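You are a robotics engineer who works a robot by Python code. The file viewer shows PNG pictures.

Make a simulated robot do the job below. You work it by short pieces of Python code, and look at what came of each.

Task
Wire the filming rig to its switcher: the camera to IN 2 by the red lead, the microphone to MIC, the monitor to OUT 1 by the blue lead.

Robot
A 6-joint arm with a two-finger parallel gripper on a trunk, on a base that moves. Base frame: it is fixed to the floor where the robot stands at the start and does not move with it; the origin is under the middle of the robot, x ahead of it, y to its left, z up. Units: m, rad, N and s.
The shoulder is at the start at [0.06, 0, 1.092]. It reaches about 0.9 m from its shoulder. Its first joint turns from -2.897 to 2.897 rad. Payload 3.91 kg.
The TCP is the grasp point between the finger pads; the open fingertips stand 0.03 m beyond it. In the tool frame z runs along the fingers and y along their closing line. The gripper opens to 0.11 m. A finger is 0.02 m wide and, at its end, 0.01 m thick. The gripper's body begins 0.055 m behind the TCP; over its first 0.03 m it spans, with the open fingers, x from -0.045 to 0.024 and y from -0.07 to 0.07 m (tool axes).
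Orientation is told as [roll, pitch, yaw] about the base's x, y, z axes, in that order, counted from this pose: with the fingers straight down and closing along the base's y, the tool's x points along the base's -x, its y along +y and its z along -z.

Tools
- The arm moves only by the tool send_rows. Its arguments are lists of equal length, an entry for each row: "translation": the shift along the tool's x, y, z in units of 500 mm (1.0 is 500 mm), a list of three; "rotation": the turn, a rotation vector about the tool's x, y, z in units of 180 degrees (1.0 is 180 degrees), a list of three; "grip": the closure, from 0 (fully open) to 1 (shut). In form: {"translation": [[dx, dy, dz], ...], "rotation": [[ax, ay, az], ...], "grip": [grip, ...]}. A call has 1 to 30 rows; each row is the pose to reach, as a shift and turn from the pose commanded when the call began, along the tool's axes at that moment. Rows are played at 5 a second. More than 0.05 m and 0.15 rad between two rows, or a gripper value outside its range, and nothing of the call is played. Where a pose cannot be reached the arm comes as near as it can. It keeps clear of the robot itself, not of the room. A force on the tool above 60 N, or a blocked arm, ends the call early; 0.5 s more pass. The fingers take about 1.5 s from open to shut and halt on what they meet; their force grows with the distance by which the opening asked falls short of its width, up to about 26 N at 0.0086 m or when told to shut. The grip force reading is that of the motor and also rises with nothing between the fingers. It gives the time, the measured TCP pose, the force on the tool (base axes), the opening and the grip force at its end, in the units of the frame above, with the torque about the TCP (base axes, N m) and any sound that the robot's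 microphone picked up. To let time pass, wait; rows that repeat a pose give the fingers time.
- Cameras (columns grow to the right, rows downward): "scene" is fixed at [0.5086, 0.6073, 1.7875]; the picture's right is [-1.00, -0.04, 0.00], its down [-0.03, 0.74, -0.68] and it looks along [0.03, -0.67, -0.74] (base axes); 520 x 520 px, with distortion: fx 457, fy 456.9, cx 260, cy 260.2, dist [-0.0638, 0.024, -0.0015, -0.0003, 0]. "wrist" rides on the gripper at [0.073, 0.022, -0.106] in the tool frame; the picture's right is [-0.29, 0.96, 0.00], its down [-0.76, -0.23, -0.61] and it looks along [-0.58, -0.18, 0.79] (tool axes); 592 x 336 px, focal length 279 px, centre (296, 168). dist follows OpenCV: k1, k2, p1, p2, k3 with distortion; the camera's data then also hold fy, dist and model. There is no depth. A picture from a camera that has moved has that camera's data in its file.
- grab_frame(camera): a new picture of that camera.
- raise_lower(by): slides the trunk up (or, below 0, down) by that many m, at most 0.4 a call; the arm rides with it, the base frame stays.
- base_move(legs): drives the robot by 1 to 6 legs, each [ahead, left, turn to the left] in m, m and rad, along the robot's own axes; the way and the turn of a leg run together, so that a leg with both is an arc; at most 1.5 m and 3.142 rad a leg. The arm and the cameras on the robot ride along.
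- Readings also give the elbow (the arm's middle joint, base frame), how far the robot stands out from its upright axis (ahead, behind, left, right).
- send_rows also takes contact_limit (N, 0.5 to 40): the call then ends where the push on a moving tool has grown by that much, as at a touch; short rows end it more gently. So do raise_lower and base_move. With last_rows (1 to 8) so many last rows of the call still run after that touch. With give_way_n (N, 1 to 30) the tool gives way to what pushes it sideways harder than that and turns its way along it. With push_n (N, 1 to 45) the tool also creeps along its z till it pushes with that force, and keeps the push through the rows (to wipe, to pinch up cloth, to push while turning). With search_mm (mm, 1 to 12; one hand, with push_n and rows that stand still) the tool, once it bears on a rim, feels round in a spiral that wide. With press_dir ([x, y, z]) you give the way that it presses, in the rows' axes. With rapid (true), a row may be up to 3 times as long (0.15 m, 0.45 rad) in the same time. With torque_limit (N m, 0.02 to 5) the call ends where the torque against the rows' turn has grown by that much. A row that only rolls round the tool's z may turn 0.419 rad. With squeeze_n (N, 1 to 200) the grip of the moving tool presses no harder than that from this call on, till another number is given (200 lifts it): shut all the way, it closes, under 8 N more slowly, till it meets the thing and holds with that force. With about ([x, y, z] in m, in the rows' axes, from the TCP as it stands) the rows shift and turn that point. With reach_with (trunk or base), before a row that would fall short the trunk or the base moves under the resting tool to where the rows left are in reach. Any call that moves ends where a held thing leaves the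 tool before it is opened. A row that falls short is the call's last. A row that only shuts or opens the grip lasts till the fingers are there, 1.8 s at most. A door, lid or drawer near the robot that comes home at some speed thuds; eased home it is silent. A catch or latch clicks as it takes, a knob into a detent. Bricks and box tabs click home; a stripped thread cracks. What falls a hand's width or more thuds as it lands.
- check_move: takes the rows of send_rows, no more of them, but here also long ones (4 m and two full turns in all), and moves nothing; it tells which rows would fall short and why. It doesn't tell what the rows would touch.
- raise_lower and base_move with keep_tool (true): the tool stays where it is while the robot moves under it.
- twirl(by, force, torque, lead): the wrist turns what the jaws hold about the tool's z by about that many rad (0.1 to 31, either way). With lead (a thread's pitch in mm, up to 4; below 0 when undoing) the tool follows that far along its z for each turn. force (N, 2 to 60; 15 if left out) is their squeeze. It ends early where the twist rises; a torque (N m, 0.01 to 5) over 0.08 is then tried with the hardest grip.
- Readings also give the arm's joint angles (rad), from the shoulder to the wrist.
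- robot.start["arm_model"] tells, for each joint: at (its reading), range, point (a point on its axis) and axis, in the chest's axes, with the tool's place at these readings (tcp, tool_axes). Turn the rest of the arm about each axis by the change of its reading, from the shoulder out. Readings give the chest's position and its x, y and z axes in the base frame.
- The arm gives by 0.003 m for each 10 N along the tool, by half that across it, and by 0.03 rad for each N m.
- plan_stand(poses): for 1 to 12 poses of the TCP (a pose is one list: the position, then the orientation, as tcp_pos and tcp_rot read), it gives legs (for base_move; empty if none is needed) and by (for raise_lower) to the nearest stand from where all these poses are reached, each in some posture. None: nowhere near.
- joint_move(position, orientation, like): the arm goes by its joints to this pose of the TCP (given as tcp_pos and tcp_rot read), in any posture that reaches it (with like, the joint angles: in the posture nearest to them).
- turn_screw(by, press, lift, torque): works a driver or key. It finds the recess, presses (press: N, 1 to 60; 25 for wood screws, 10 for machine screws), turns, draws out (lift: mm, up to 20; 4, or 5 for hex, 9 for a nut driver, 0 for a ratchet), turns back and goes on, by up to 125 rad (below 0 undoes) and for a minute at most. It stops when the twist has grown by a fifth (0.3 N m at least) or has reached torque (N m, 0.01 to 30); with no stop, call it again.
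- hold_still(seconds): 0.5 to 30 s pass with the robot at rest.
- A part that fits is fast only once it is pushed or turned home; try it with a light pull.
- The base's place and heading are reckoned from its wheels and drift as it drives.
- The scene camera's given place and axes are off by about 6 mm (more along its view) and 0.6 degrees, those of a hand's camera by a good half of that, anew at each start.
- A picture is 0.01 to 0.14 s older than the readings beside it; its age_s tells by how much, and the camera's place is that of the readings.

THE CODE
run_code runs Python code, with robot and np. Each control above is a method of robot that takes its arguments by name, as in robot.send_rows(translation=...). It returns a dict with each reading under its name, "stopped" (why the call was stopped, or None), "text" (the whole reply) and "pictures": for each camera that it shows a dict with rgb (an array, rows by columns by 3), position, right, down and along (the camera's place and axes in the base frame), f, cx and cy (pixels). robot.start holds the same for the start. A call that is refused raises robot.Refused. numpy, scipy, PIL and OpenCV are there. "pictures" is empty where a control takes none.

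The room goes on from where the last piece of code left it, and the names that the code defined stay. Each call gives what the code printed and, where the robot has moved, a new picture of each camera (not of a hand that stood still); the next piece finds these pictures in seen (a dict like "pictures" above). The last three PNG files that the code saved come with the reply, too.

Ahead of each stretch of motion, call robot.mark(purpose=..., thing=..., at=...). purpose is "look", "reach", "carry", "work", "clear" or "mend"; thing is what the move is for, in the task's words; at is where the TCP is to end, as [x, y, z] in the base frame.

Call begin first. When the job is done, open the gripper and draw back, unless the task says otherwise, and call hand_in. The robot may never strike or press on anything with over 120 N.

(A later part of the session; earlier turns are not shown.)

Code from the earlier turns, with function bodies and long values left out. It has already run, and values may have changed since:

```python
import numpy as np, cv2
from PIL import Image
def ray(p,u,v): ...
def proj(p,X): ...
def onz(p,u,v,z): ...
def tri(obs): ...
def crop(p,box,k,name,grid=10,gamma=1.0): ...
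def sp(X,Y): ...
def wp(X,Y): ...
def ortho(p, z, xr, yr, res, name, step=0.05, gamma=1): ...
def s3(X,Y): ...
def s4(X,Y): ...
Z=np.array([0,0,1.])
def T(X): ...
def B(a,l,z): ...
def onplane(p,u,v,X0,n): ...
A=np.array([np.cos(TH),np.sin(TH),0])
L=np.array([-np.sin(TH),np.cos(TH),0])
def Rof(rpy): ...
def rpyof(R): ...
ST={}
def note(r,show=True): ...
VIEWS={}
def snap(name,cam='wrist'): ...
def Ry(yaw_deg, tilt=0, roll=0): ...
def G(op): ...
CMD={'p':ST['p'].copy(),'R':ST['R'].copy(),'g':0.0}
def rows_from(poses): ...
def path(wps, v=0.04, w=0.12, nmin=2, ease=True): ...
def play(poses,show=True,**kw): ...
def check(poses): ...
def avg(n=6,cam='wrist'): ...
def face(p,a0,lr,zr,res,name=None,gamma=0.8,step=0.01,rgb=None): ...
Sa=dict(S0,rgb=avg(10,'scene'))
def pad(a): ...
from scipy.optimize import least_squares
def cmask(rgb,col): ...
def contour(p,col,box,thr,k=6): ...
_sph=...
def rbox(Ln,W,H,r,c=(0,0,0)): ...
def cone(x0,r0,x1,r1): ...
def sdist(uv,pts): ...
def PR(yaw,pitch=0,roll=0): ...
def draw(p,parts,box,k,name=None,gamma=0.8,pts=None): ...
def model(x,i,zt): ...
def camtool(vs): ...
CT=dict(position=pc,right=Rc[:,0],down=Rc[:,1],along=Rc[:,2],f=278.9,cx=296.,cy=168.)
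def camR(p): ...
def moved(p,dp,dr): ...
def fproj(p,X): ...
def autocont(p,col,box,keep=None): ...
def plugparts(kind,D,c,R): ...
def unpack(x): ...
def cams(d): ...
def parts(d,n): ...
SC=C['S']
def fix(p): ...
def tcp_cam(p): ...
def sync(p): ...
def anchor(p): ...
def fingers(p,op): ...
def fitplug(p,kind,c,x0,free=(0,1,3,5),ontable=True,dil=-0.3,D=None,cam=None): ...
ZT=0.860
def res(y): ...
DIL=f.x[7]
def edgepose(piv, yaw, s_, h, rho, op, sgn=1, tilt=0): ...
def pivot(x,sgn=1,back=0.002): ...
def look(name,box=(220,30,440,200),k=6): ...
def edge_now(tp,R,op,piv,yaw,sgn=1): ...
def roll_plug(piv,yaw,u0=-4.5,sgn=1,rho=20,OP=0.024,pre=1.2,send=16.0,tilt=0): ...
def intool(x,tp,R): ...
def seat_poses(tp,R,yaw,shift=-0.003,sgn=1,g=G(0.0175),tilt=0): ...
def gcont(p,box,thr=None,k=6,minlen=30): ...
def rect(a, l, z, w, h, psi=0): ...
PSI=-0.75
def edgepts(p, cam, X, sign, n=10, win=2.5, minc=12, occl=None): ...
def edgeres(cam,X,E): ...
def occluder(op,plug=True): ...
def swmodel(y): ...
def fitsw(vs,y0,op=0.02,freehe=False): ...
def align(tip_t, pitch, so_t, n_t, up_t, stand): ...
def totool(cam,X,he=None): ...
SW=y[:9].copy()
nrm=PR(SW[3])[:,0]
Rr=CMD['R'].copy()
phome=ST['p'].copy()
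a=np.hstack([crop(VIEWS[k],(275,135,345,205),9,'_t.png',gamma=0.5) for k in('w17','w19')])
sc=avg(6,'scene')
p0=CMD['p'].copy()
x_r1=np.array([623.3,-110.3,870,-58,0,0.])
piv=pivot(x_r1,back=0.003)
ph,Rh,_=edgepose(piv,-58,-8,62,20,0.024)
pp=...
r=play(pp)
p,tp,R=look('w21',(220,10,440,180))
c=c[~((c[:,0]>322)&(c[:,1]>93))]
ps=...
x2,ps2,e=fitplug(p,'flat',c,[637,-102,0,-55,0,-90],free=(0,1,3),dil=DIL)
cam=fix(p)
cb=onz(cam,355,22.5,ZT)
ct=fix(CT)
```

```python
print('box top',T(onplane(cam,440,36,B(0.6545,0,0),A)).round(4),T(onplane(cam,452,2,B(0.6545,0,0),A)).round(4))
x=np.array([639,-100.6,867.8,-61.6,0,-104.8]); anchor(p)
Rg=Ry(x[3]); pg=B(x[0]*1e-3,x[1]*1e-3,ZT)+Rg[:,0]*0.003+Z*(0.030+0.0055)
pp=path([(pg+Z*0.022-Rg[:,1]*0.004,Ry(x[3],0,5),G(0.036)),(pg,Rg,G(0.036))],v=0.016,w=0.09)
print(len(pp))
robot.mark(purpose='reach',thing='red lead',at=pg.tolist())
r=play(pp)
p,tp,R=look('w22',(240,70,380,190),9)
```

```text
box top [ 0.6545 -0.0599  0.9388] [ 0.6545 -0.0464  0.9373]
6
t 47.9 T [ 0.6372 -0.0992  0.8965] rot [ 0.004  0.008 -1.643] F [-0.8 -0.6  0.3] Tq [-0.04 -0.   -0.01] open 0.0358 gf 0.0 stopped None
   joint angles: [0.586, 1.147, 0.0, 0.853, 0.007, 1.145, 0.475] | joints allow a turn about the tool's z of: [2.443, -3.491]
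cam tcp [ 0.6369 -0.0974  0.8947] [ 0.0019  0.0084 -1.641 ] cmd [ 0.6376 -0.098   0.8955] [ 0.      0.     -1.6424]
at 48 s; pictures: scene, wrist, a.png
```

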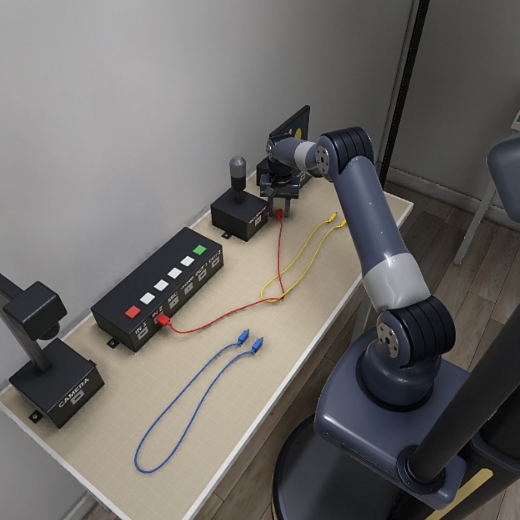

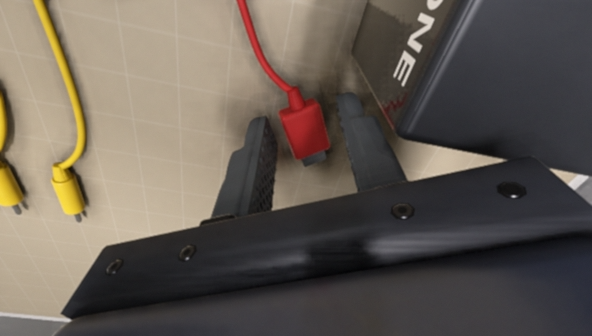

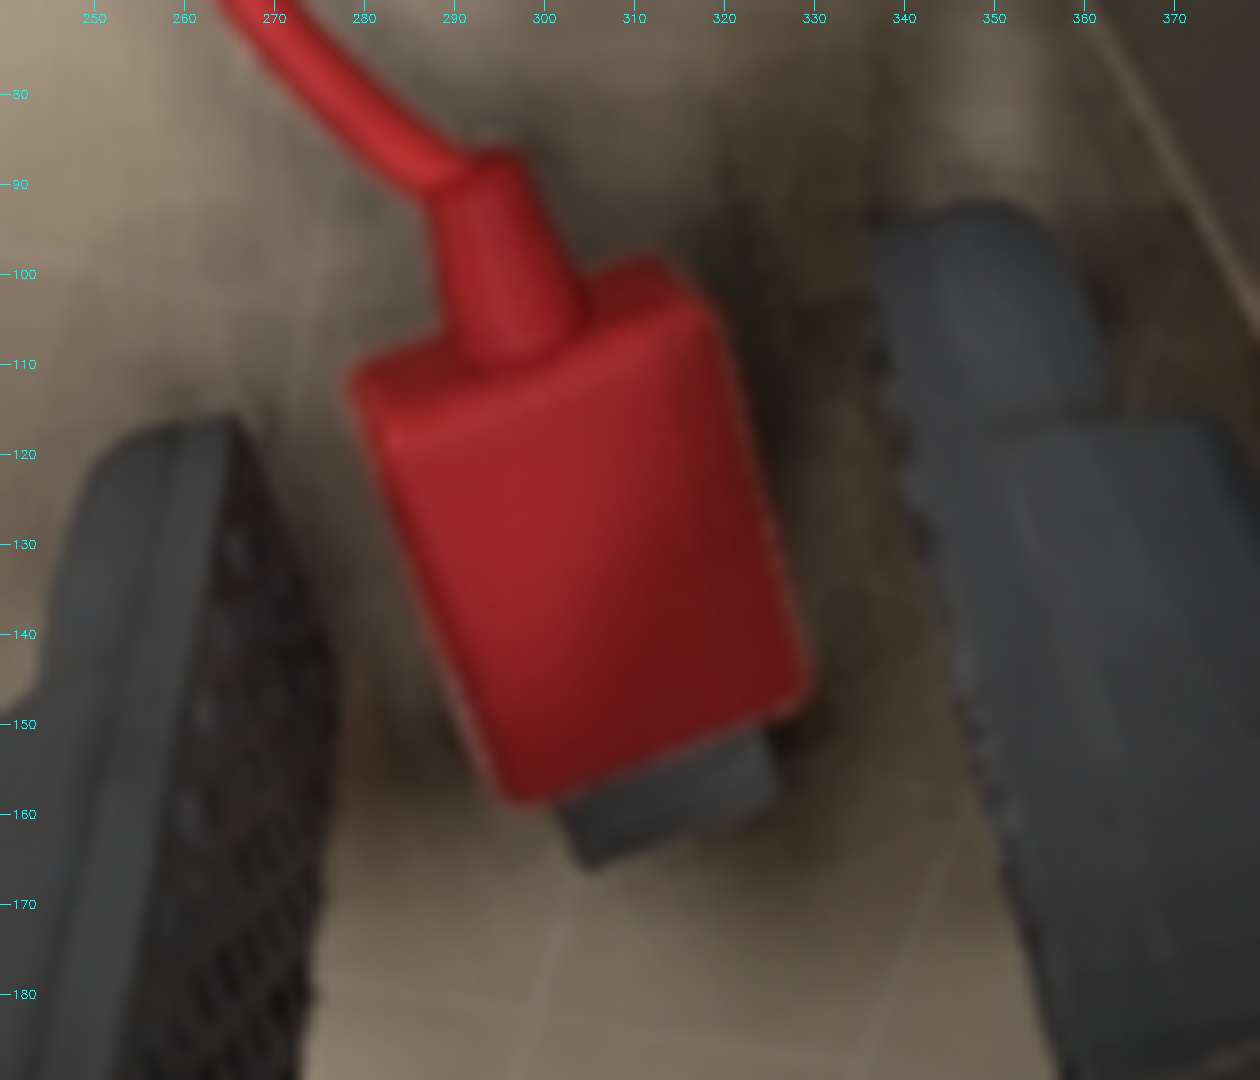

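```python
c=autocont(p,'red',(273,93,335,164))
x,ps,e=fitplug(p,'flat',c,[639,-100.6,0,-61,0,-104],free=(0,1,3,4,5),dil=DIL); print(x.round(1),e,intool(x,tp,R))
X22=x.copy()
draw(fix(p),ps,(265,75,345,175),10,'a.png',pts=c);
```

```text
[ 6.376e+02 -1.003e+02  8.675e+02 -6.180e+01 -1.000e-01 -1.019e+02] 0.329186344783278 (array([-3.1, -0.9, 27.2]), array([  -0.3,    0.4, -102.1]))
at 48 s; pictures: _t.png, a.png
```

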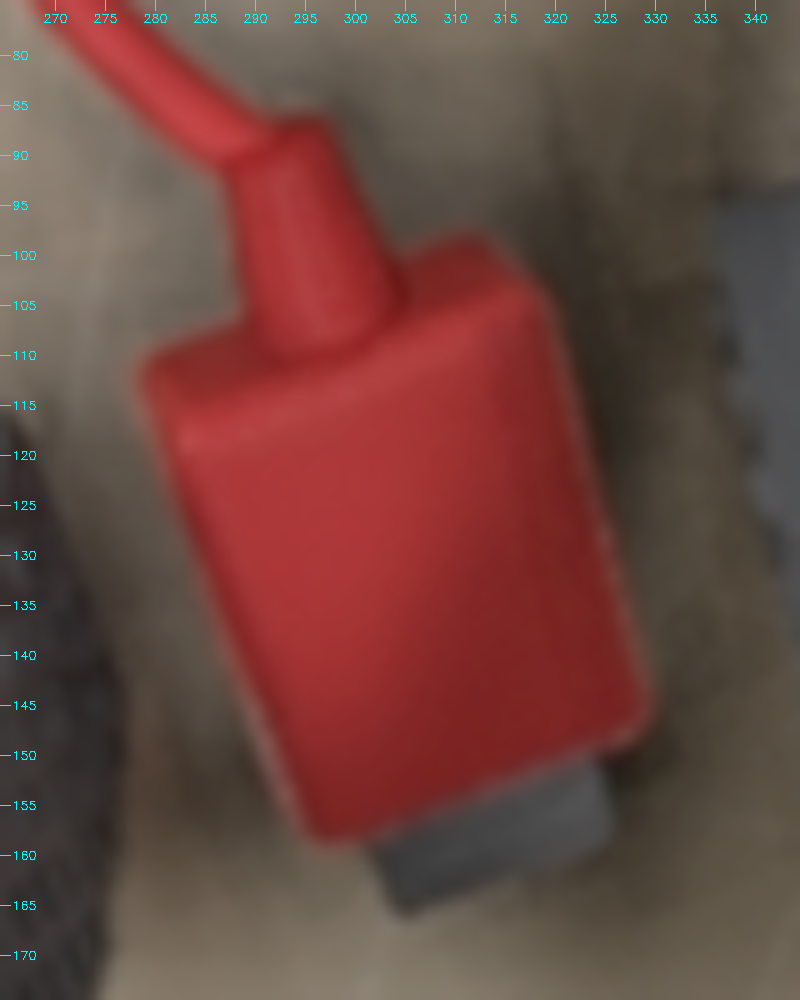

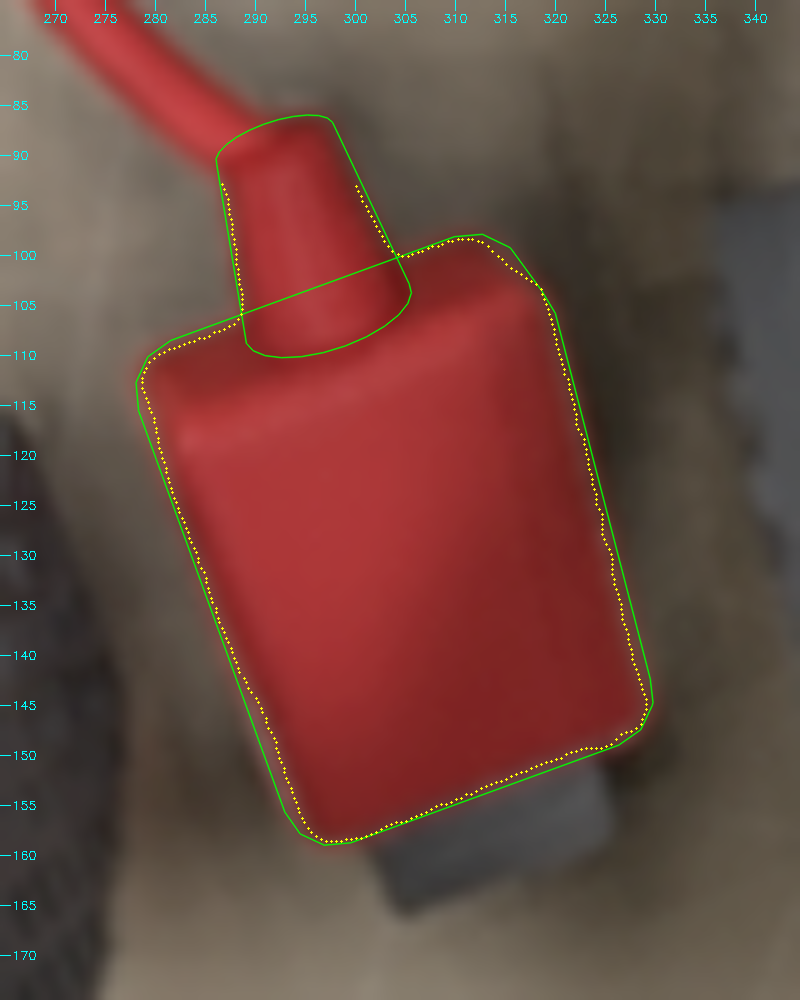

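```python
anchor(p); p0=CMD['p']-Rg[:,1]*0.0007
robot.mark(purpose='reach',thing='red lead',at=(p0-Z*0.005).tolist())
r=play([(p0,Rg,G(0.0175))],squeeze_n=5)
r=play([(p0-Z*dz*1e-3,Rg,G(0.0175)) for dz in(2,4,5.5,6)],push_n=6)
if r['opening']<0.0212:
    CMD['p']=ST['p']-Z*0.0003*max(0,r['contact_force'][2])
    r=play([(CMD['p']+Z*0.0015,CMD['R'],1.0)],squeeze_n=200)
p,tp,R=look('w23',(265,85,355,185),10)
```

```text
t 49.0 T [ 0.6368 -0.0991  0.8964] rot [-0.002 -0.006 -1.644] F [-0.  -0.1  0. ] Tq [ 0.01 -0.01  0.02] open 0.0229 gf 0.3 stopped None
   joint angles: [0.583, 1.141, 0.0, 0.866, -0.007, 1.131, 0.485] | joints allow a turn about the tool's z of: [2.443, -3.491]
t 50.3 T [ 0.6361 -0.0979  0.8893] rot [-0.006 -0.011 -1.644] F [-0.7 -0.4  5.3] Tq [-0.04  0.   -0.04] open 0.0208 gf 5.6 stopped None
   joint angles: [0.581, 1.15, 0.0, 0.867, -0.01, 1.115, 0.487] | joints allow a turn about the tool's z of: [2.443, -3.491]
t 50.8 T [ 0.6363 -0.0981  0.8893] rot [-0.004 -0.011 -1.644] F [0.6 1.5 4.4] Tq [-0.01  0.    0.02] open 0.0202 gf 24.2 stopped None
   joint angles: [0.583, 1.15, 0.0, 0.866, -0.009, 1.117, 0.487] | joints allow a turn about the tool's z of: [2.443, -3.491]
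cam tcp [ 0.6382 -0.0971  0.8895] [-0.0042 -0.0094 -1.6424] cmd [ 0.6361 -0.0979  0.8892] [-0.006 -0.011 -1.644]
at 51 s; pictures: scene, wrist, a.png
```

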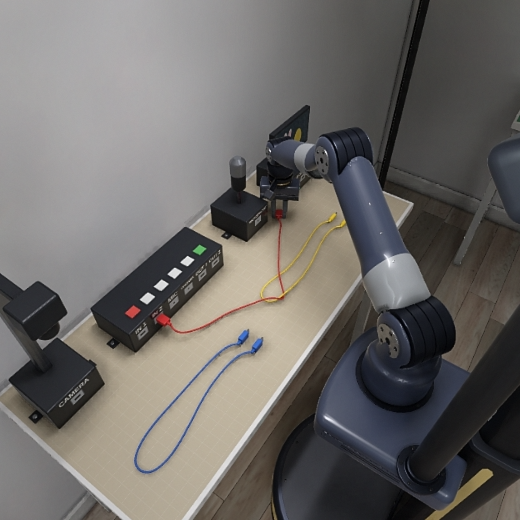

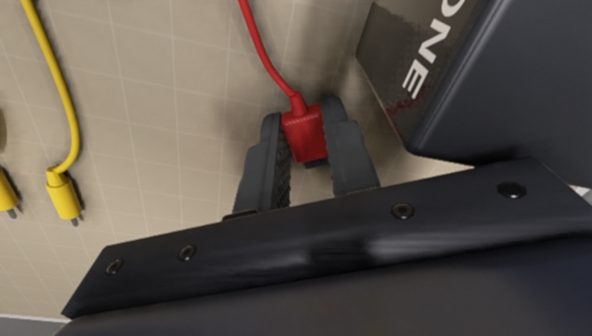

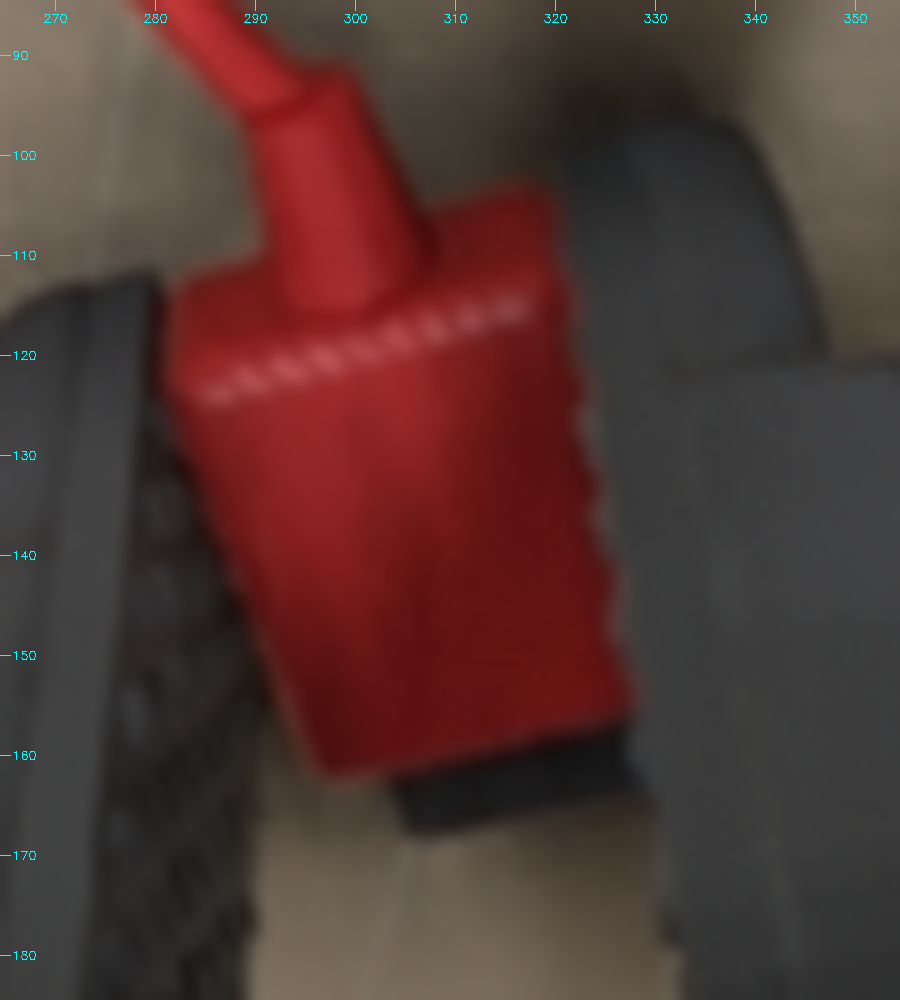

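```python
c=autocont(p,'red',(274,97,334,167)); c=c[~((c[:,0]>321)&(c[:,1]>110)&(c[:,1]<155))]
x0=T(tp+R@[-0.003,0,0.024])*1e3
x,ps,e=fitplug(p,'flat',c,[*x0,-61.6,0,-90],free=(0,1,2,3,4,5),ontable=False,dil=DIL); print(intool(x,tp,R),e)
x,ps,e=fitplug(p,'flat',c,[*x0,-61.6,0,-90],free=(0,1,3,4,5),dil=DIL); print(intool(x,tp,R),e)
print('column',T(onz(SC,43.7,372,0.94)).round(3),T(onz(SC,52.3,364.7,0.94)).round(3))
# head and lens outlines in the scene picture, and the wrist in the picture at IN 2
hd=np.array([B(a,l,z) for a in(0.569,0.614) for l in(0.624,0.684) for z in(1.243,1.285)])
th=np.linspace(0,2*np.pi,24)
parts_=[hd]+[np.array([B(0.5915+0.019*np.cos(t),0.654+0.019*np.sin(t),z) for t in th for z in(zb,1.243)]) for zb in(1.21,1.22)]
a=draw(dict(SC,rgb=Sa['rgb']),parts_,(0,270,90,350),10,None,gamma=0.5)
q=VIEWS['w19']; tq,Rq=tcp_cam(q); wc=tq-Rq[:,2]*0.205
b=draw(dict(SC,rgb=sc),[wc+rr*_sph for rr in(0.04,0.05)],(110,220,200,300),10,None,gamma=0.6)
Image.fromarray(np.hstack([a,b])).save('a.png')
```

```text
(array([-3.5,  0.3, 21.7]), array([  0.3,  -0.9, -89.9])) 0.2924835994321343
(array([-4.1,  0.1, 22.9]), array([  0.5,   2.1, -88.9])) 0.276388835066672
column [0.739 0.662 0.94 ] [0.738 0.64  0.94 ]
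at 51 s; pictures: _t.png, a.png
```

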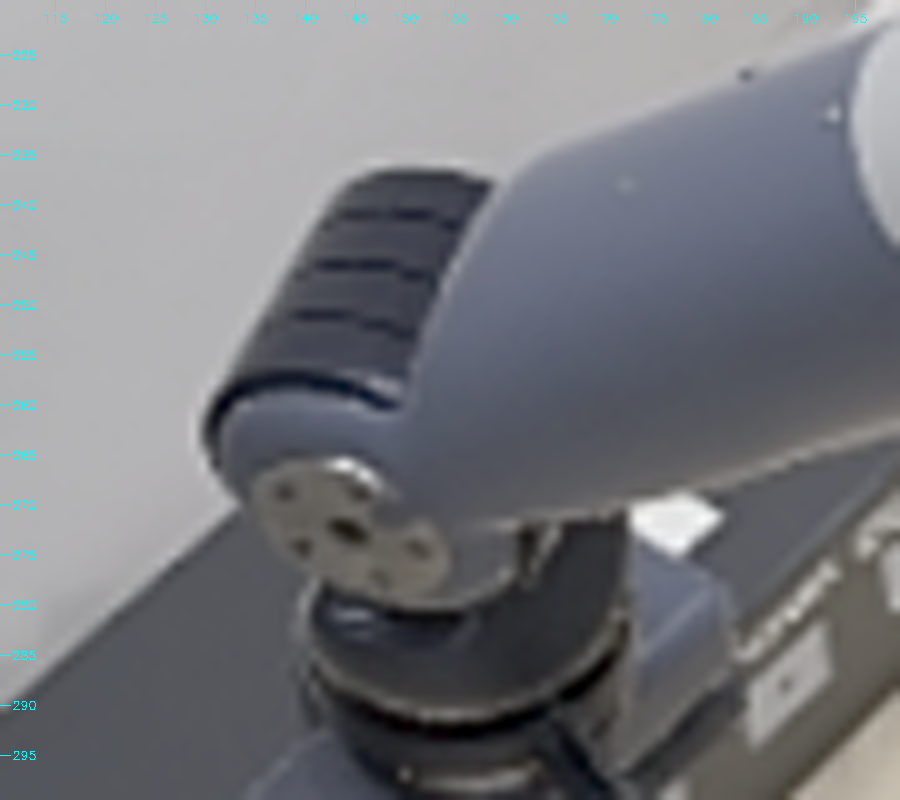

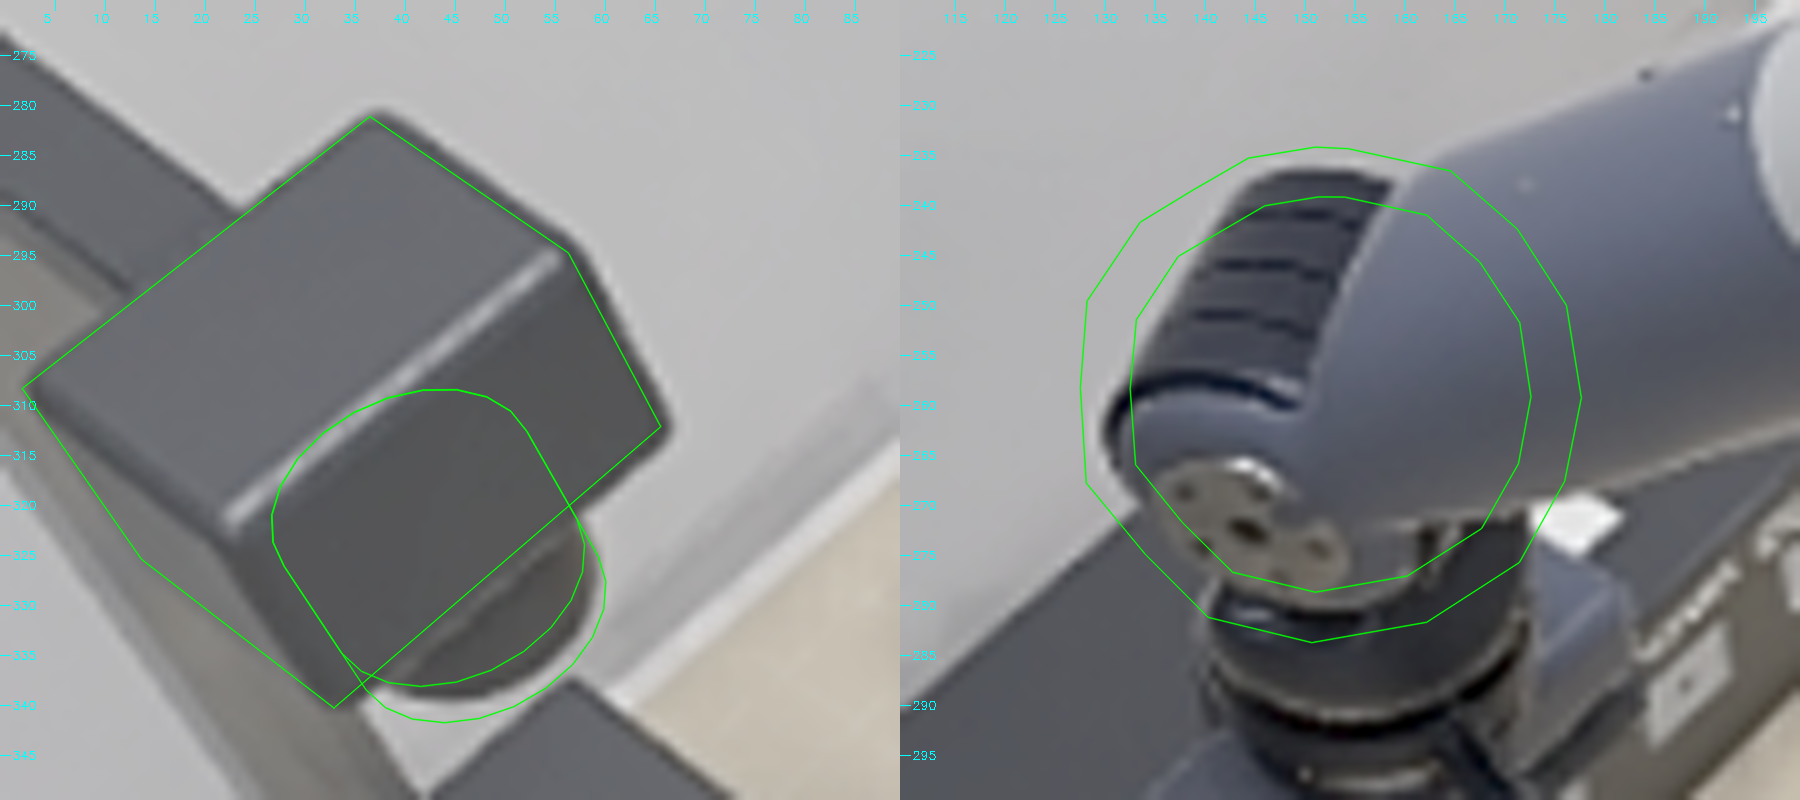

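```python
print([T(onz(SC,*uv,0.94)).round(4) for uv in[(47,412),(95,366.5),(8.5,379),(56.7,337)]])
anchor(p); CMD['p']=CMD['p']-Z*0.0012
pp=path([(B(0.622,-0.10,0.925),Ry(-61),1.0),(B(0.58,-0.03,0.98),Ry(-50),1.0),(B(0.555,0.22,1.01),Ry(-18),1.0),(B(0.57,0.50,1.02),Ry(PSI),1.0)],v=0.032)
print(len(pp)); check(pp)
robot.mark(purpose='carry',thing='red lead to the camera',at=B(0.62,0.653,0.927).tolist())
r=play(pp)
p,tp,R=look('w24',None)
sc=avg(6,'scene'); crop(sc,(60,190,360,480),4,'b.png');
```

```text
[array([0.6624, 0.7154, 0.94  ]), array([0.6597, 0.5905, 0.94  ]), array([0.7874, 0.7148, 0.94  ]), array([0.7859, 0.5883, 0.94  ])]
22
every row is in reach
t 56.3 T [0.5684 0.4982 1.0245] rot [ 0.     0.003 -0.586] F [ 0.4 -0.2 -0.2] Tq [-0.01 -0.01  0.02] open 0.0202 gf 24.3 stopped None
   joint angles: [-0.532, 0.689, 0.0, 1.295, 0.002, 1.157, 0.536] | joints allow a turn about the tool's z of: [2.443, -3.491]
cam tcp [0.5683 0.4992 1.025 ] [ 0.0017  0.0036 -0.5809] cmd [0.57 0.5  1.02] [ 0.      0.     -0.5803]
at 56 s; pictures: scene, wrist, b.png
```

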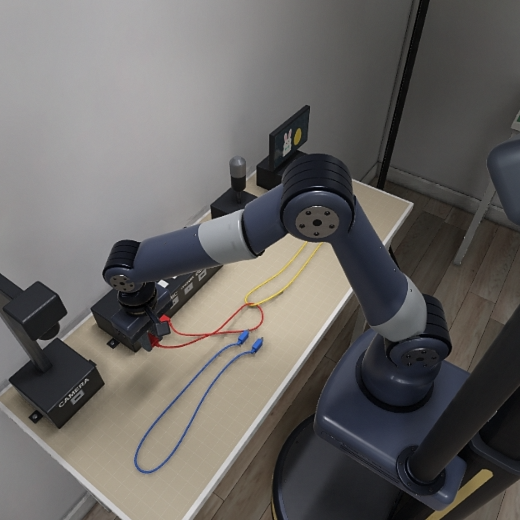

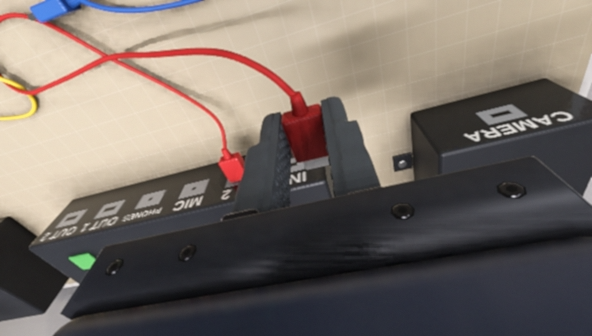

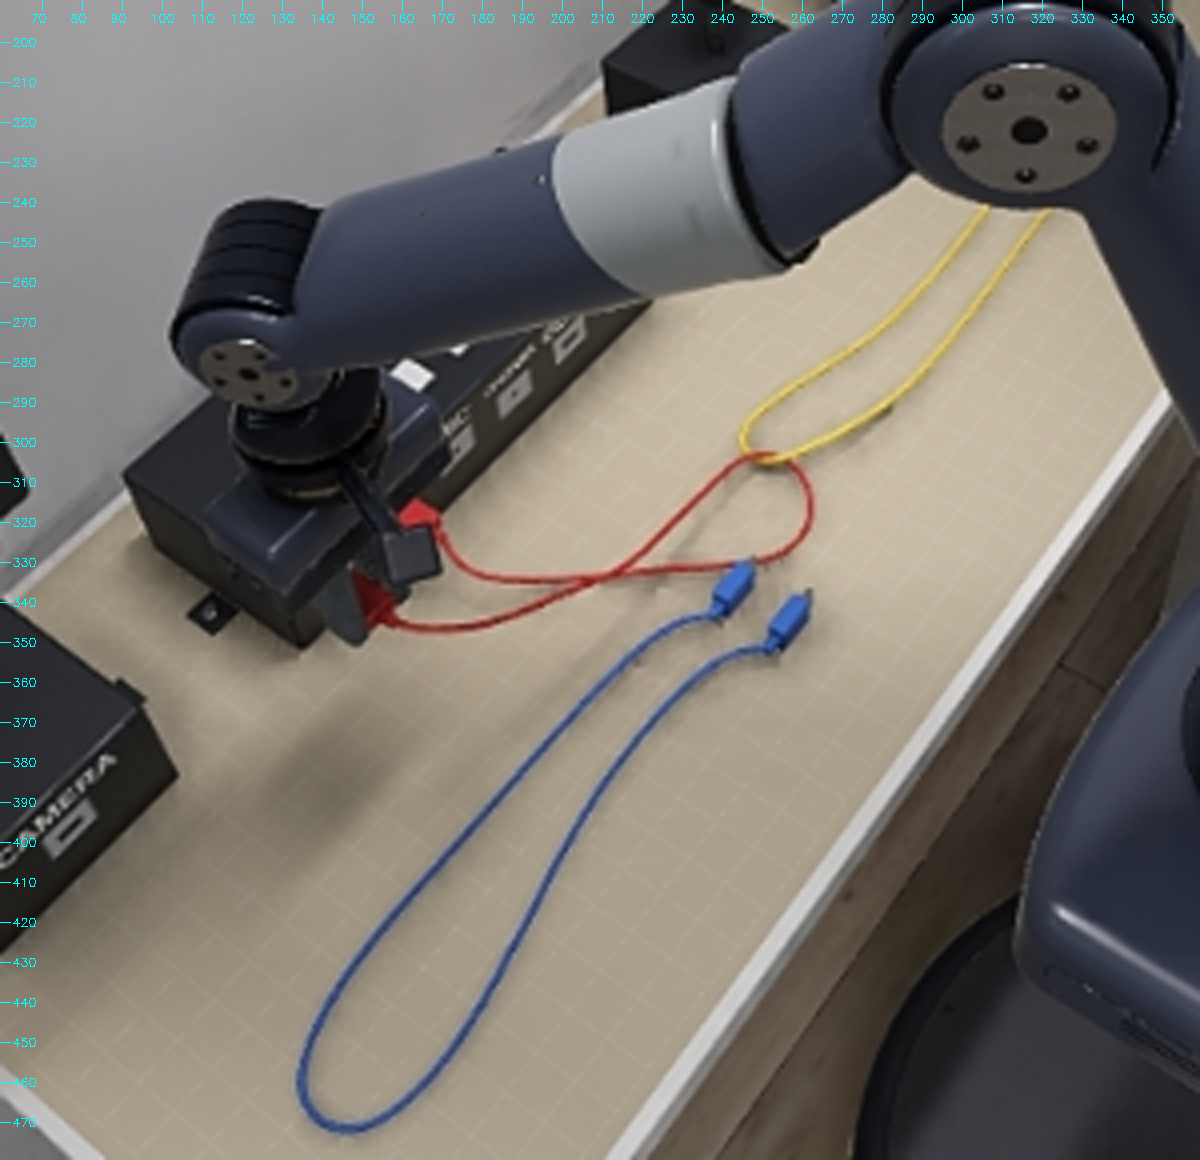

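```python
r=note(robot.raise_lower(by=-0.085)); print(r['elbow'],r['chest position'])
p,tp,R=look('w25',None); anchor(p)
pp=path([(B(0.595,0.60,0.933),Ry(PSI),1.0),(B(0.617,0.653,0.927),Ry(PSI),1.0)],v=0.026)
check(pp)
r=play(pp); print(T(r['elbow']),r['chest position'])
p,tp,R=look('w26',(200,60,420,220),6)
```

```text
t 57.9 T [0.5693 0.4982 0.9392] rot [ 0.002  0.001 -0.586] F [-0.1 -0.1 -0.8] Tq [-0.01 -0.02  0.01] open 0.0202 gf 24.1 stopped None
   joint angles: [-0.532, 0.689, 0.0, 1.292, 0.002, 1.159, 0.536]
[0.4488, 0.1281, 1.3077] [0.1928, 0.171, 1.0066]
cam tcp [0.5684 0.4988 0.9395] [ 0.0023  0.0012 -0.5829] cmd [0.57 0.5  1.02] [ 0.      0.     -0.5803]
every row is in reach
t 60.1 T [0.6159 0.6512 0.9284] rot [ 0.004 -0.005 -0.575] F [-0.6 -0.3  0.7] Tq [0.   0.01 0.04] open 0.0202 gf 23.8 stopped None
   joint angles: [-0.709, 1.056, 0.0, 0.658, 0.0, 1.421, 0.703] | joints allow a turn about the tool's z of: [2.269, -3.665]
[0.3607048  0.44013554 1.2101    ] [0.1932, 0.1713, 1.0066]
cam tcp [0.6154 0.6546 0.928 ] [ 0.0038 -0.0056 -0.575 ] cmd [0.617 0.653 0.927] [ 0.      0.     -0.5803]
at 60 s; pictures: scene, wrist, a.png
```

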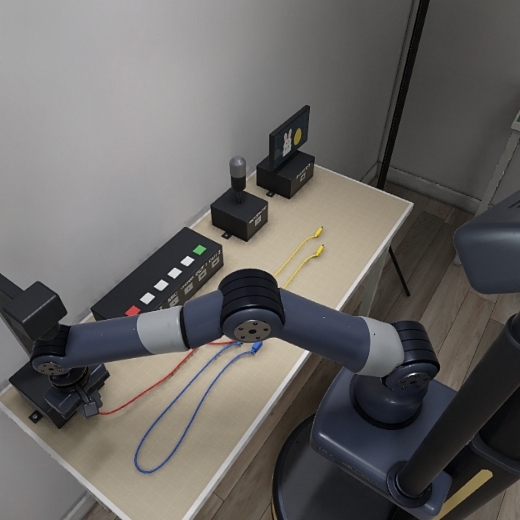

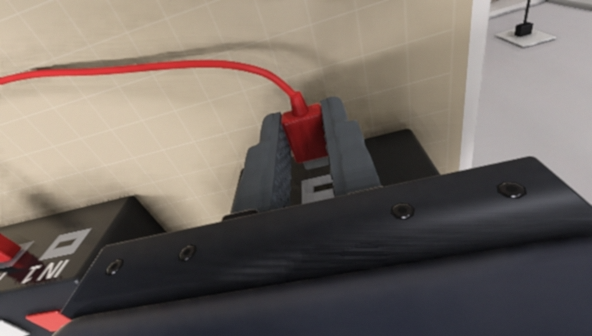

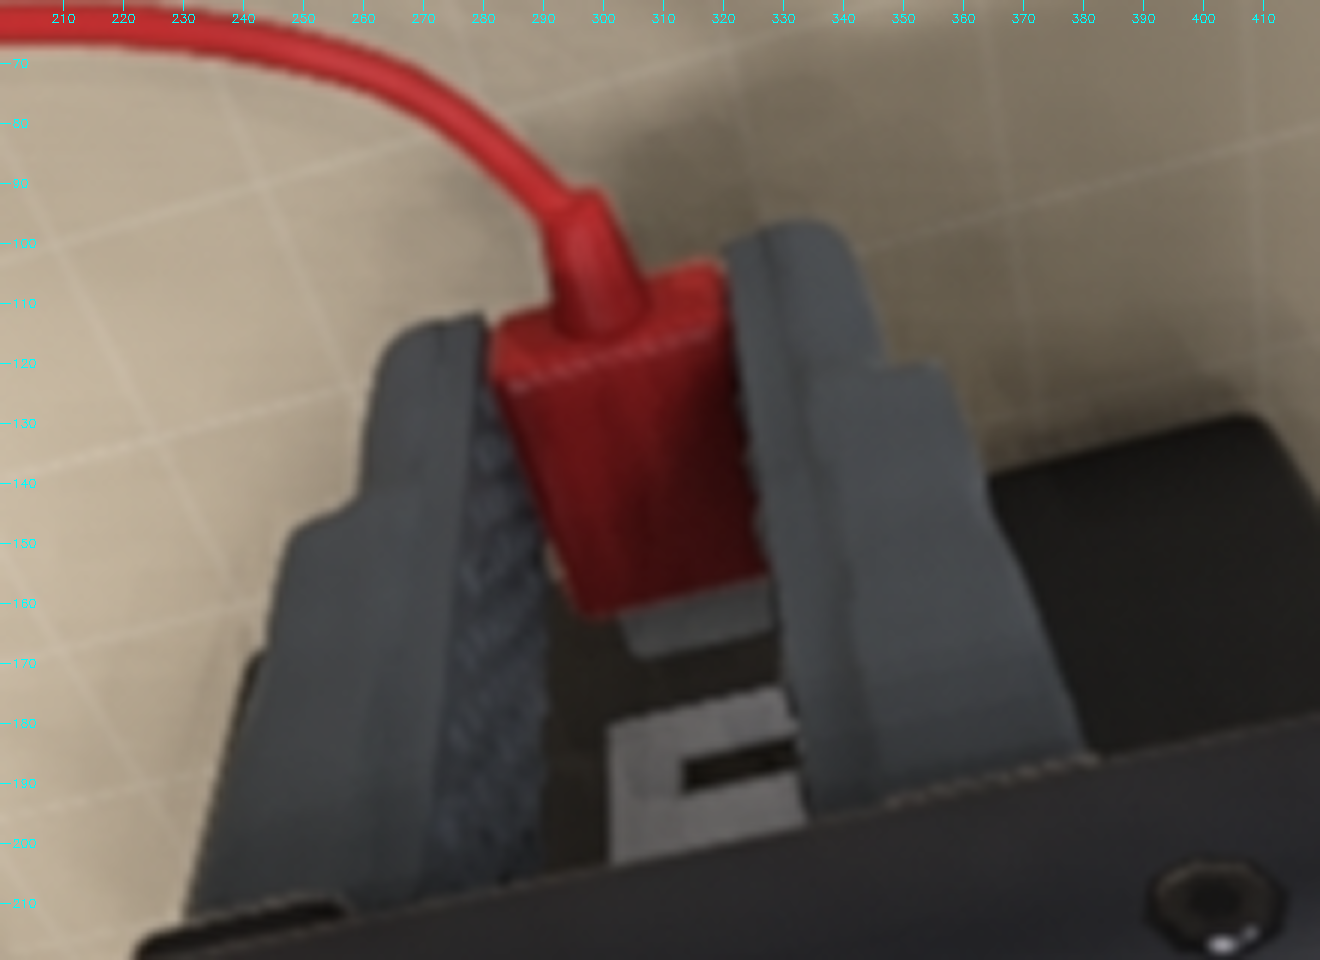

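```python
DEV={'cam':[661.0,654.5,903.7],'mic':[654.5,-6.0,903.7],'mon':[651.5,-262.0,903.7]}
BW={'cam':130,'mic':106,'mon':150}
def allmodel(y,devs):
    # y: 9 switcher values, bias, zb, then a,l,z per device
    M=[(X,sg,None) for X,sg in swmodel(y)]; a,l,z,psi,pitch,w,h,sw,sh=y[:9]; zb=y[10]
    dl=-1.5*pitch; c=np.array([a-dl*np.sin(np.radians(psi)),l+dl*np.cos(np.radians(psi)),zb+20])*1e-3
    M.append((rect(*c,0.34,0.04,psi),-1,0))
    for i,n in enumerate(devs):
        c=y[11+3*i:14+3*i]*1e-3
        M.append((rect(*c,w*1e-3,h*1e-3,psi),1,None))
        if n!='mic': M.append((rect(*c,sw*1e-3,sh*1e-3,psi),-1,None))
        M.append((rect(c[0],c[1],c[2]+(zb-z+20)*1e-3,BW[n]*1.15e-3,0.04,psi),-1,0))
    return M
OPV={}
def fitall(vs,devs,zb=863.5):
    nv=len(vs); n0=11+3*len(devs); y=np.r_[SW,0,zb,np.ravel([DEV[n] for n in devs]),np.zeros(6*nv)]
    def cams(y): return [moved(fix(VIEWS[v]),y[n0+6*i:n0+3+6*i]*1e-3,y[n0+3+6*i:n0+6+6*i]*1e-3) for i,v in enumerate(vs)]
    ocs=[occluder(OPV.get(v,0.02))|(cv2.dilate((np.maximum.reduce([cmask(VIEWS[v]['rgb'],'red')-0.18,cmask(VIEWS[v]['rgb'],'blue')-0.18,cmask(VIEWS[v]['rgb'],'yellow')-0.2])>0).astype(np.uint8),np.ones((7,7),np.uint8))>0) for v in vs]
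    for it in range(4):
        E=[]
        for v,c,oc in zip(vs,cams(y),ocs):
            Ev=[]
            for X,sg,only in allmodel(y,devs):
                if ((X-c['position'])@c['along']).min()<0.05: Ev.append([]); continue
                e=edgepts(VIEWS[v],c,X,sg,occl=oc,win=[4,3,2,2][it],n=10 if only is None else 24)
                if only is not None and len(e): e=e[e[:,0]==only]
                Ev.append(e)
            E.append(Ev)
        def res(y):
            M=allmodel(y,devs); out=[]
            for c,Ev in zip(cams(y),E):
                for (X,sg,only),e in zip(M,Ev):
                    if len(e):
                        q=(edgeres(c,X,e)-sg*y[9])/(0.35 if only is None else 0.6); out.append(np.sign(q)*np.sqrt(np.log1p(q*q)))
            out+=[y[n0:]/np.tile([.7,.7,.7,1.5,1.5,1.5],nv),[y[9]/0.2],[(y[13+3*i]-y[2])/1.0 for i in range(len(devs))],[(y[11+3*i+j]-DEV[n][j])/10 for i,n in enumerate(devs) for j in(0,1)]]
            return np.concatenate(out)
        f=least_squares(res,y,max_nfev=15); y=f.x
    return y,np.sqrt(np.diag(np.linalg.inv(f.jac.T@f.jac))),cams(y),E
vs=['w14','w15','w16','w24','w25','w26']
y,sd,Cc,E=fitall(vs,['cam']); print(y[:14].round(2),sd[:14].round(2)); print(y[14:].reshape(-1,6).round(1))
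so,Rk=totool(Cc[2],B(*y[:3]*1e-3)); print('IN2 in tool at w16',(so*1e3).round(2))
so,Rk=totool(Cc[-1],B(*y[11:14]*1e-3)); print('socket in tool',(so*1e3).round(2),'normal',(Rk@PR(y[3])[:,0]).round(4),'up',(Rk@Z).round(4))
p=VIEWS['w26']; c=autocont(p,'red',(274,97,334,167)); c=c[~((c[:,0]>321)&(c[:,1]>110)&(c[:,1]<155))]
tp,R=tcp_cam(p); x0=T(tp+R@[-0.003,0,0.024])*1e3
for fr in [(0,1,2),(0,1,2,4),(0,1,2,3,4,5)]:
    x,ps,e=fitplug(p,'flat',c,[*x0,-0.3,0,-90],free=fr,ontable=False,dil=DIL); print(intool(x,tp,R),e)
a=np.hstack([crop(VIEWS[k],(275,85,340,205),9,'_t.png',5,gamma=0.6) for k in('w15','w26')]); Image.fromarray(a).save('b.png')
draw(Cc[-1],[X for X,_,_ in allmodel(y,['cam'])],(0,100,480,280),3,'a.png',pts=np.vstack([e[:,1:] for e in E[-1] if len(e)]));
```

```text
[ 6.5703e+02  4.0471e+02  9.0342e+02 -5.8000e-01  5.4410e+01  3.0730e+01
  2.2850e+01  1.5380e+01  5.2800e+00  2.0000e-02  8.6186e+02  6.5976e+02
  6.5497e+02  9.0322e+02] [0.46 0.36 0.51 0.04 0.16 0.13 0.13 0.15 0.1  0.04 0.62 0.6  0.55 0.65]
[[-0.3  0.6  0.3 -0.4  1.2  0.4]
 [ 0.8 -0.4 -0.   1.4  0.4 -0. ]
 [-0.8  0.1 -0.5  0.6  1.2  1. ]
 [ 0.2 -0.3  0.1 -0.3 -0.7  1.2]
 [ 0.4 -0.  -0.1 -0.7 -0.4  0.1]
 [-0.3  0.1  0.2  0.8  0.6 -0.5]]
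IN2 in tool at w16 [[-22.71  -0.03  25.97]]
socket in tool [[-44.17   0.75  24.87]] normal [-1.     -0.0031  0.0049] up [-0.005   0.0042 -1.    ]
(array([-5.7, -0.2, 26.5]), array([  0.1,  -0.3, -90.2])) 0.1764882493721659
(array([-6.3, -0.4, 27.5]), array([  0.2,   2.6, -90.2])) 0.18703443919029894
(array([-5.4, -0.2, 25.7]), array([ -0.8,  -2.8, -94.9])) 0.17603259459629028
at 60 s; pictures: b.png, _t.png, a.png
```

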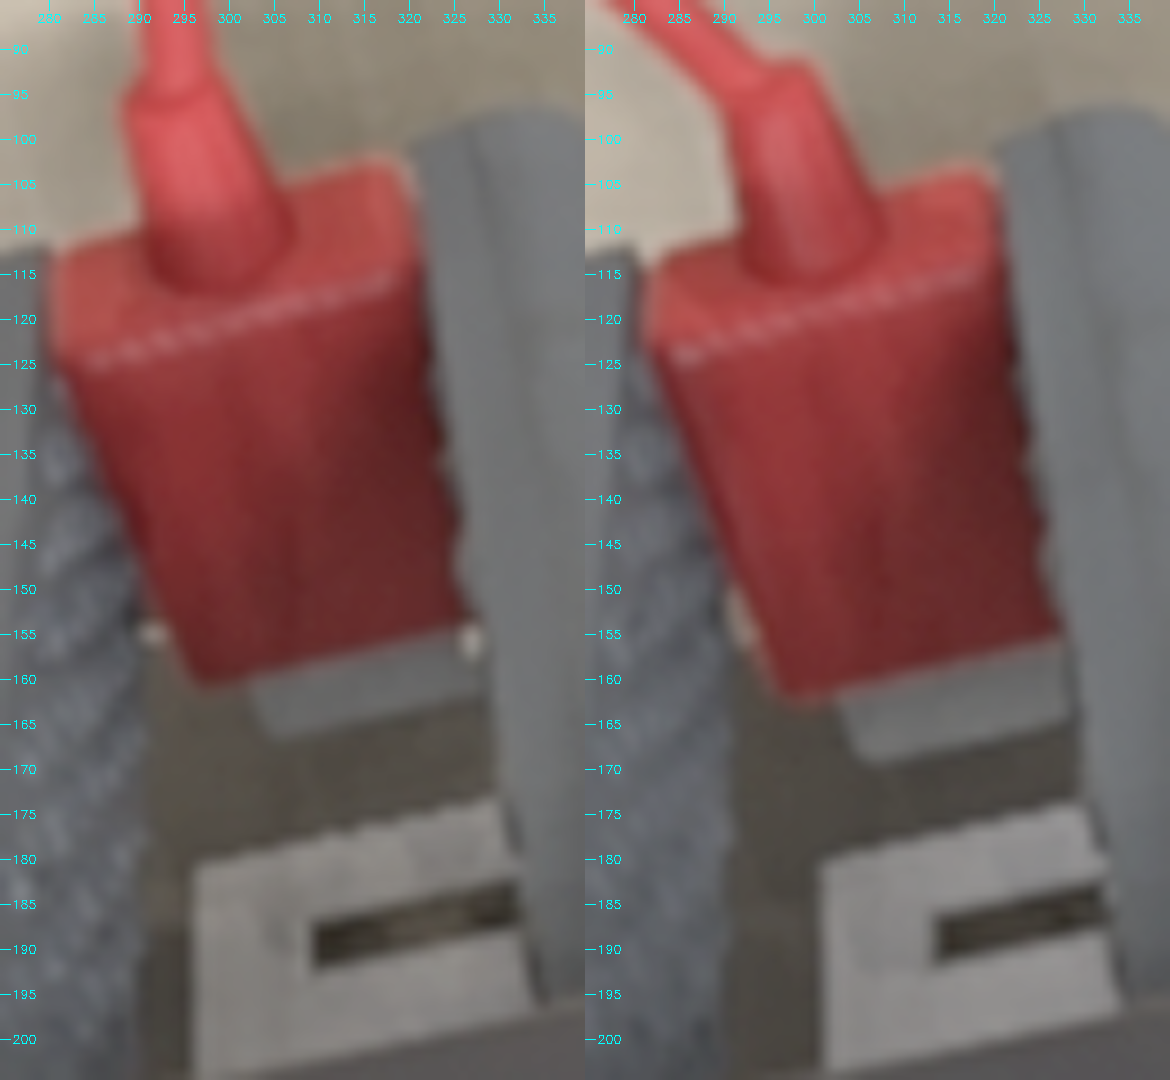

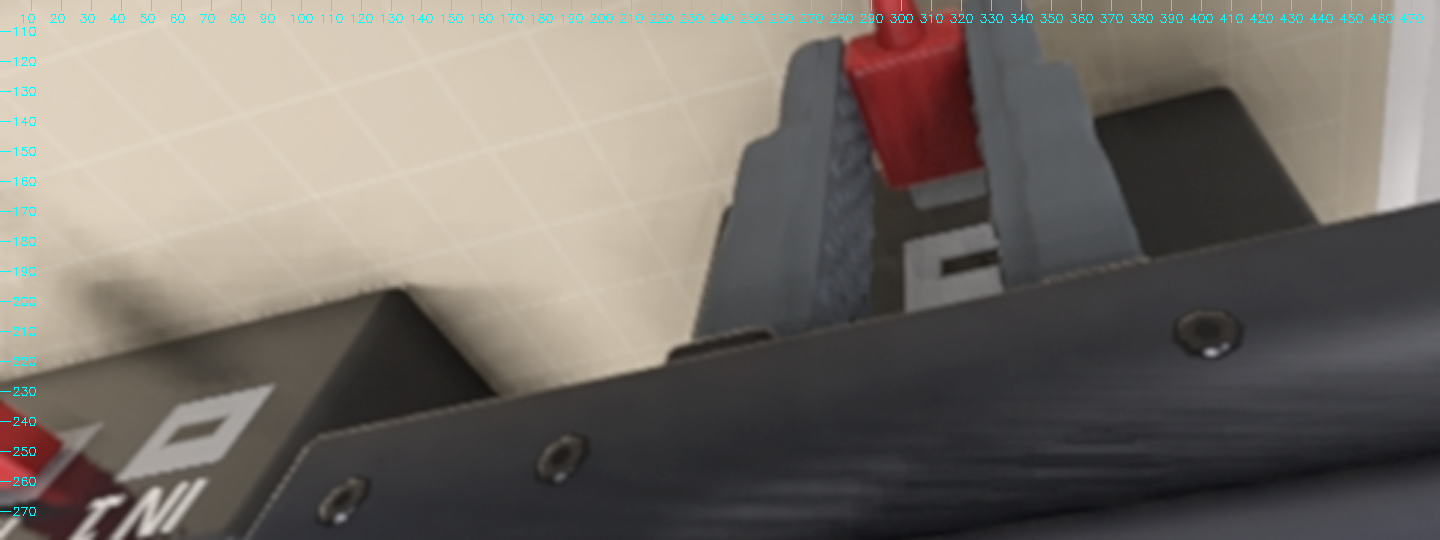

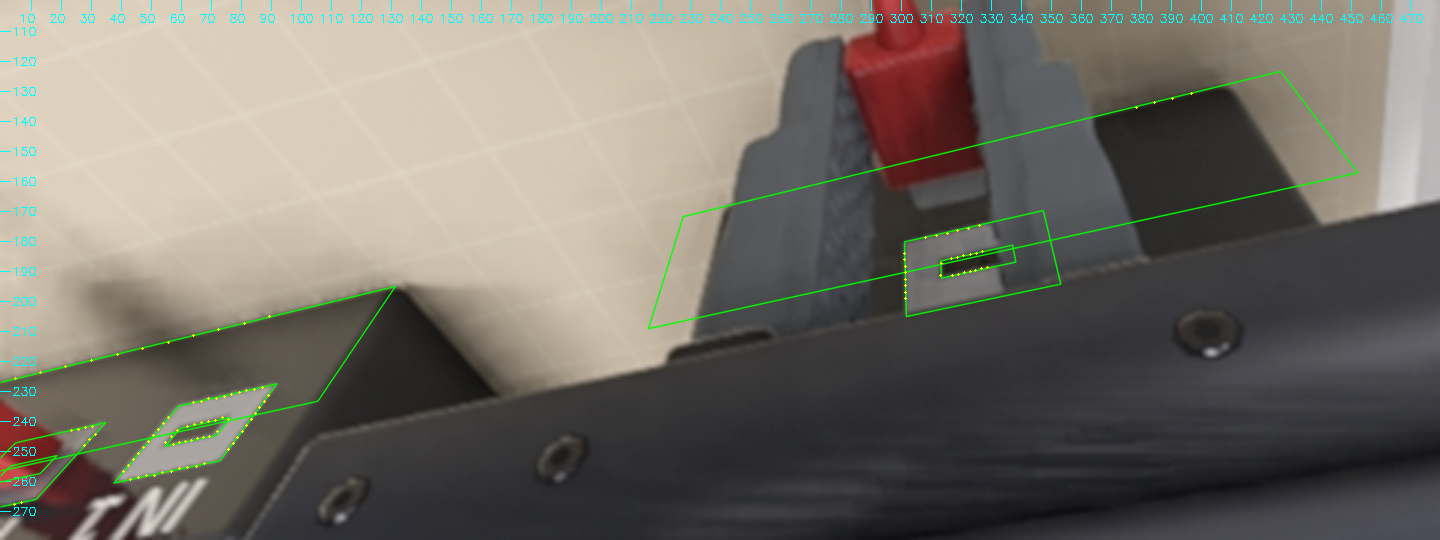

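```python
SW=y[:9].copy(); DEV['cam']=list(y[11:14])
def approach(tip,pitch,so,Rk,thing,stand=0.004):
    pa,Ra,nrm=align(np.array(tip),pitch,np.array(so),Rk@PR(SW[3])[:,0],Rk@Z,stand)
    robot.mark(purpose='work',thing=thing,at=(pa+nrm*(stand+0.008)).tolist())
    pexp=ST['p']+(pa-CMD['p'])
    play(path([(pa,Ra,1.0)],v=0.009,w=0.04,ease=False))
    r=play([(pa+nrm*0.00125*k,Ra,1.0) for k in range(1,13)],contact_limit=8)
    depth=(ST['p']-pexp)@nrm-stand; print('depth',round(depth*1e3,1))
    return depth,pexp+nrm*stand,nrm
def press(nrm,pface,n=18,rows=7,dz=0.0):
    p0=CMD['p'].copy(); Rr=CMD['R'].copy()
    r=play([(p0+Z*dz,Rr,1.0)]*rows,push_n=n,press_dir=(Rr.T@nrm).tolist())
    print('depth',round((ST['p']-pface)@nrm*1e3,1)); return r
depth,pface,nrm=approach([-0.0264,0,0.0241],0.5,so[0],Rk,'red lead into the camera')
if depth>0.0015: r=press(nrm,pface)
p,tp,R=look('w27',None); crop(p,(255,85,365,205),10,'a.png',gamma=0.5);
```

```text
t 60.8 T [0.6298 0.6519 0.9277] rot [-0.004  0.011 -0.577] F [-0.1  0.  -1.1] Tq [-0.   -0.04 -0.01] open 0.0202 gf 24.2 stopped None
   joint angles: [-0.693, 1.115, 0.0, 0.548, 0.007, 1.489, 0.688] | joints allow a turn about the tool's z of: [2.269, -3.665]
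t 62.6 T [0.633  0.6532 0.9262] rot [-0.002  0.02  -0.573] F [-3.1  0.3 -0.6] Tq [0.02 0.07 0.  ] open 0.0202 gf 23.9 stopped stopped in row 6: the force on the tool changed by as much as was asked; the commanded pose now lies on the row's line, as far along as the tool got
   joint angles: [-0.689, 1.127, 0.0, 0.529, 0.012, 1.501, 0.682] | joints allow a turn about the tool's z of: [2.269, -3.665] | stopped in row 6: the force on the tool changed by as much as was asked; the commanded pose now lies on the row's line, as far along as the tool got
depth -1.0
cam tcp [0.6315 0.6534 0.9265] [-0.0014  0.0194 -0.5731] cmd [0.633  0.6532 0.9262] [-0.002  0.02  -0.573]
at 63 s; pictures: scene, wrist, a.png
```

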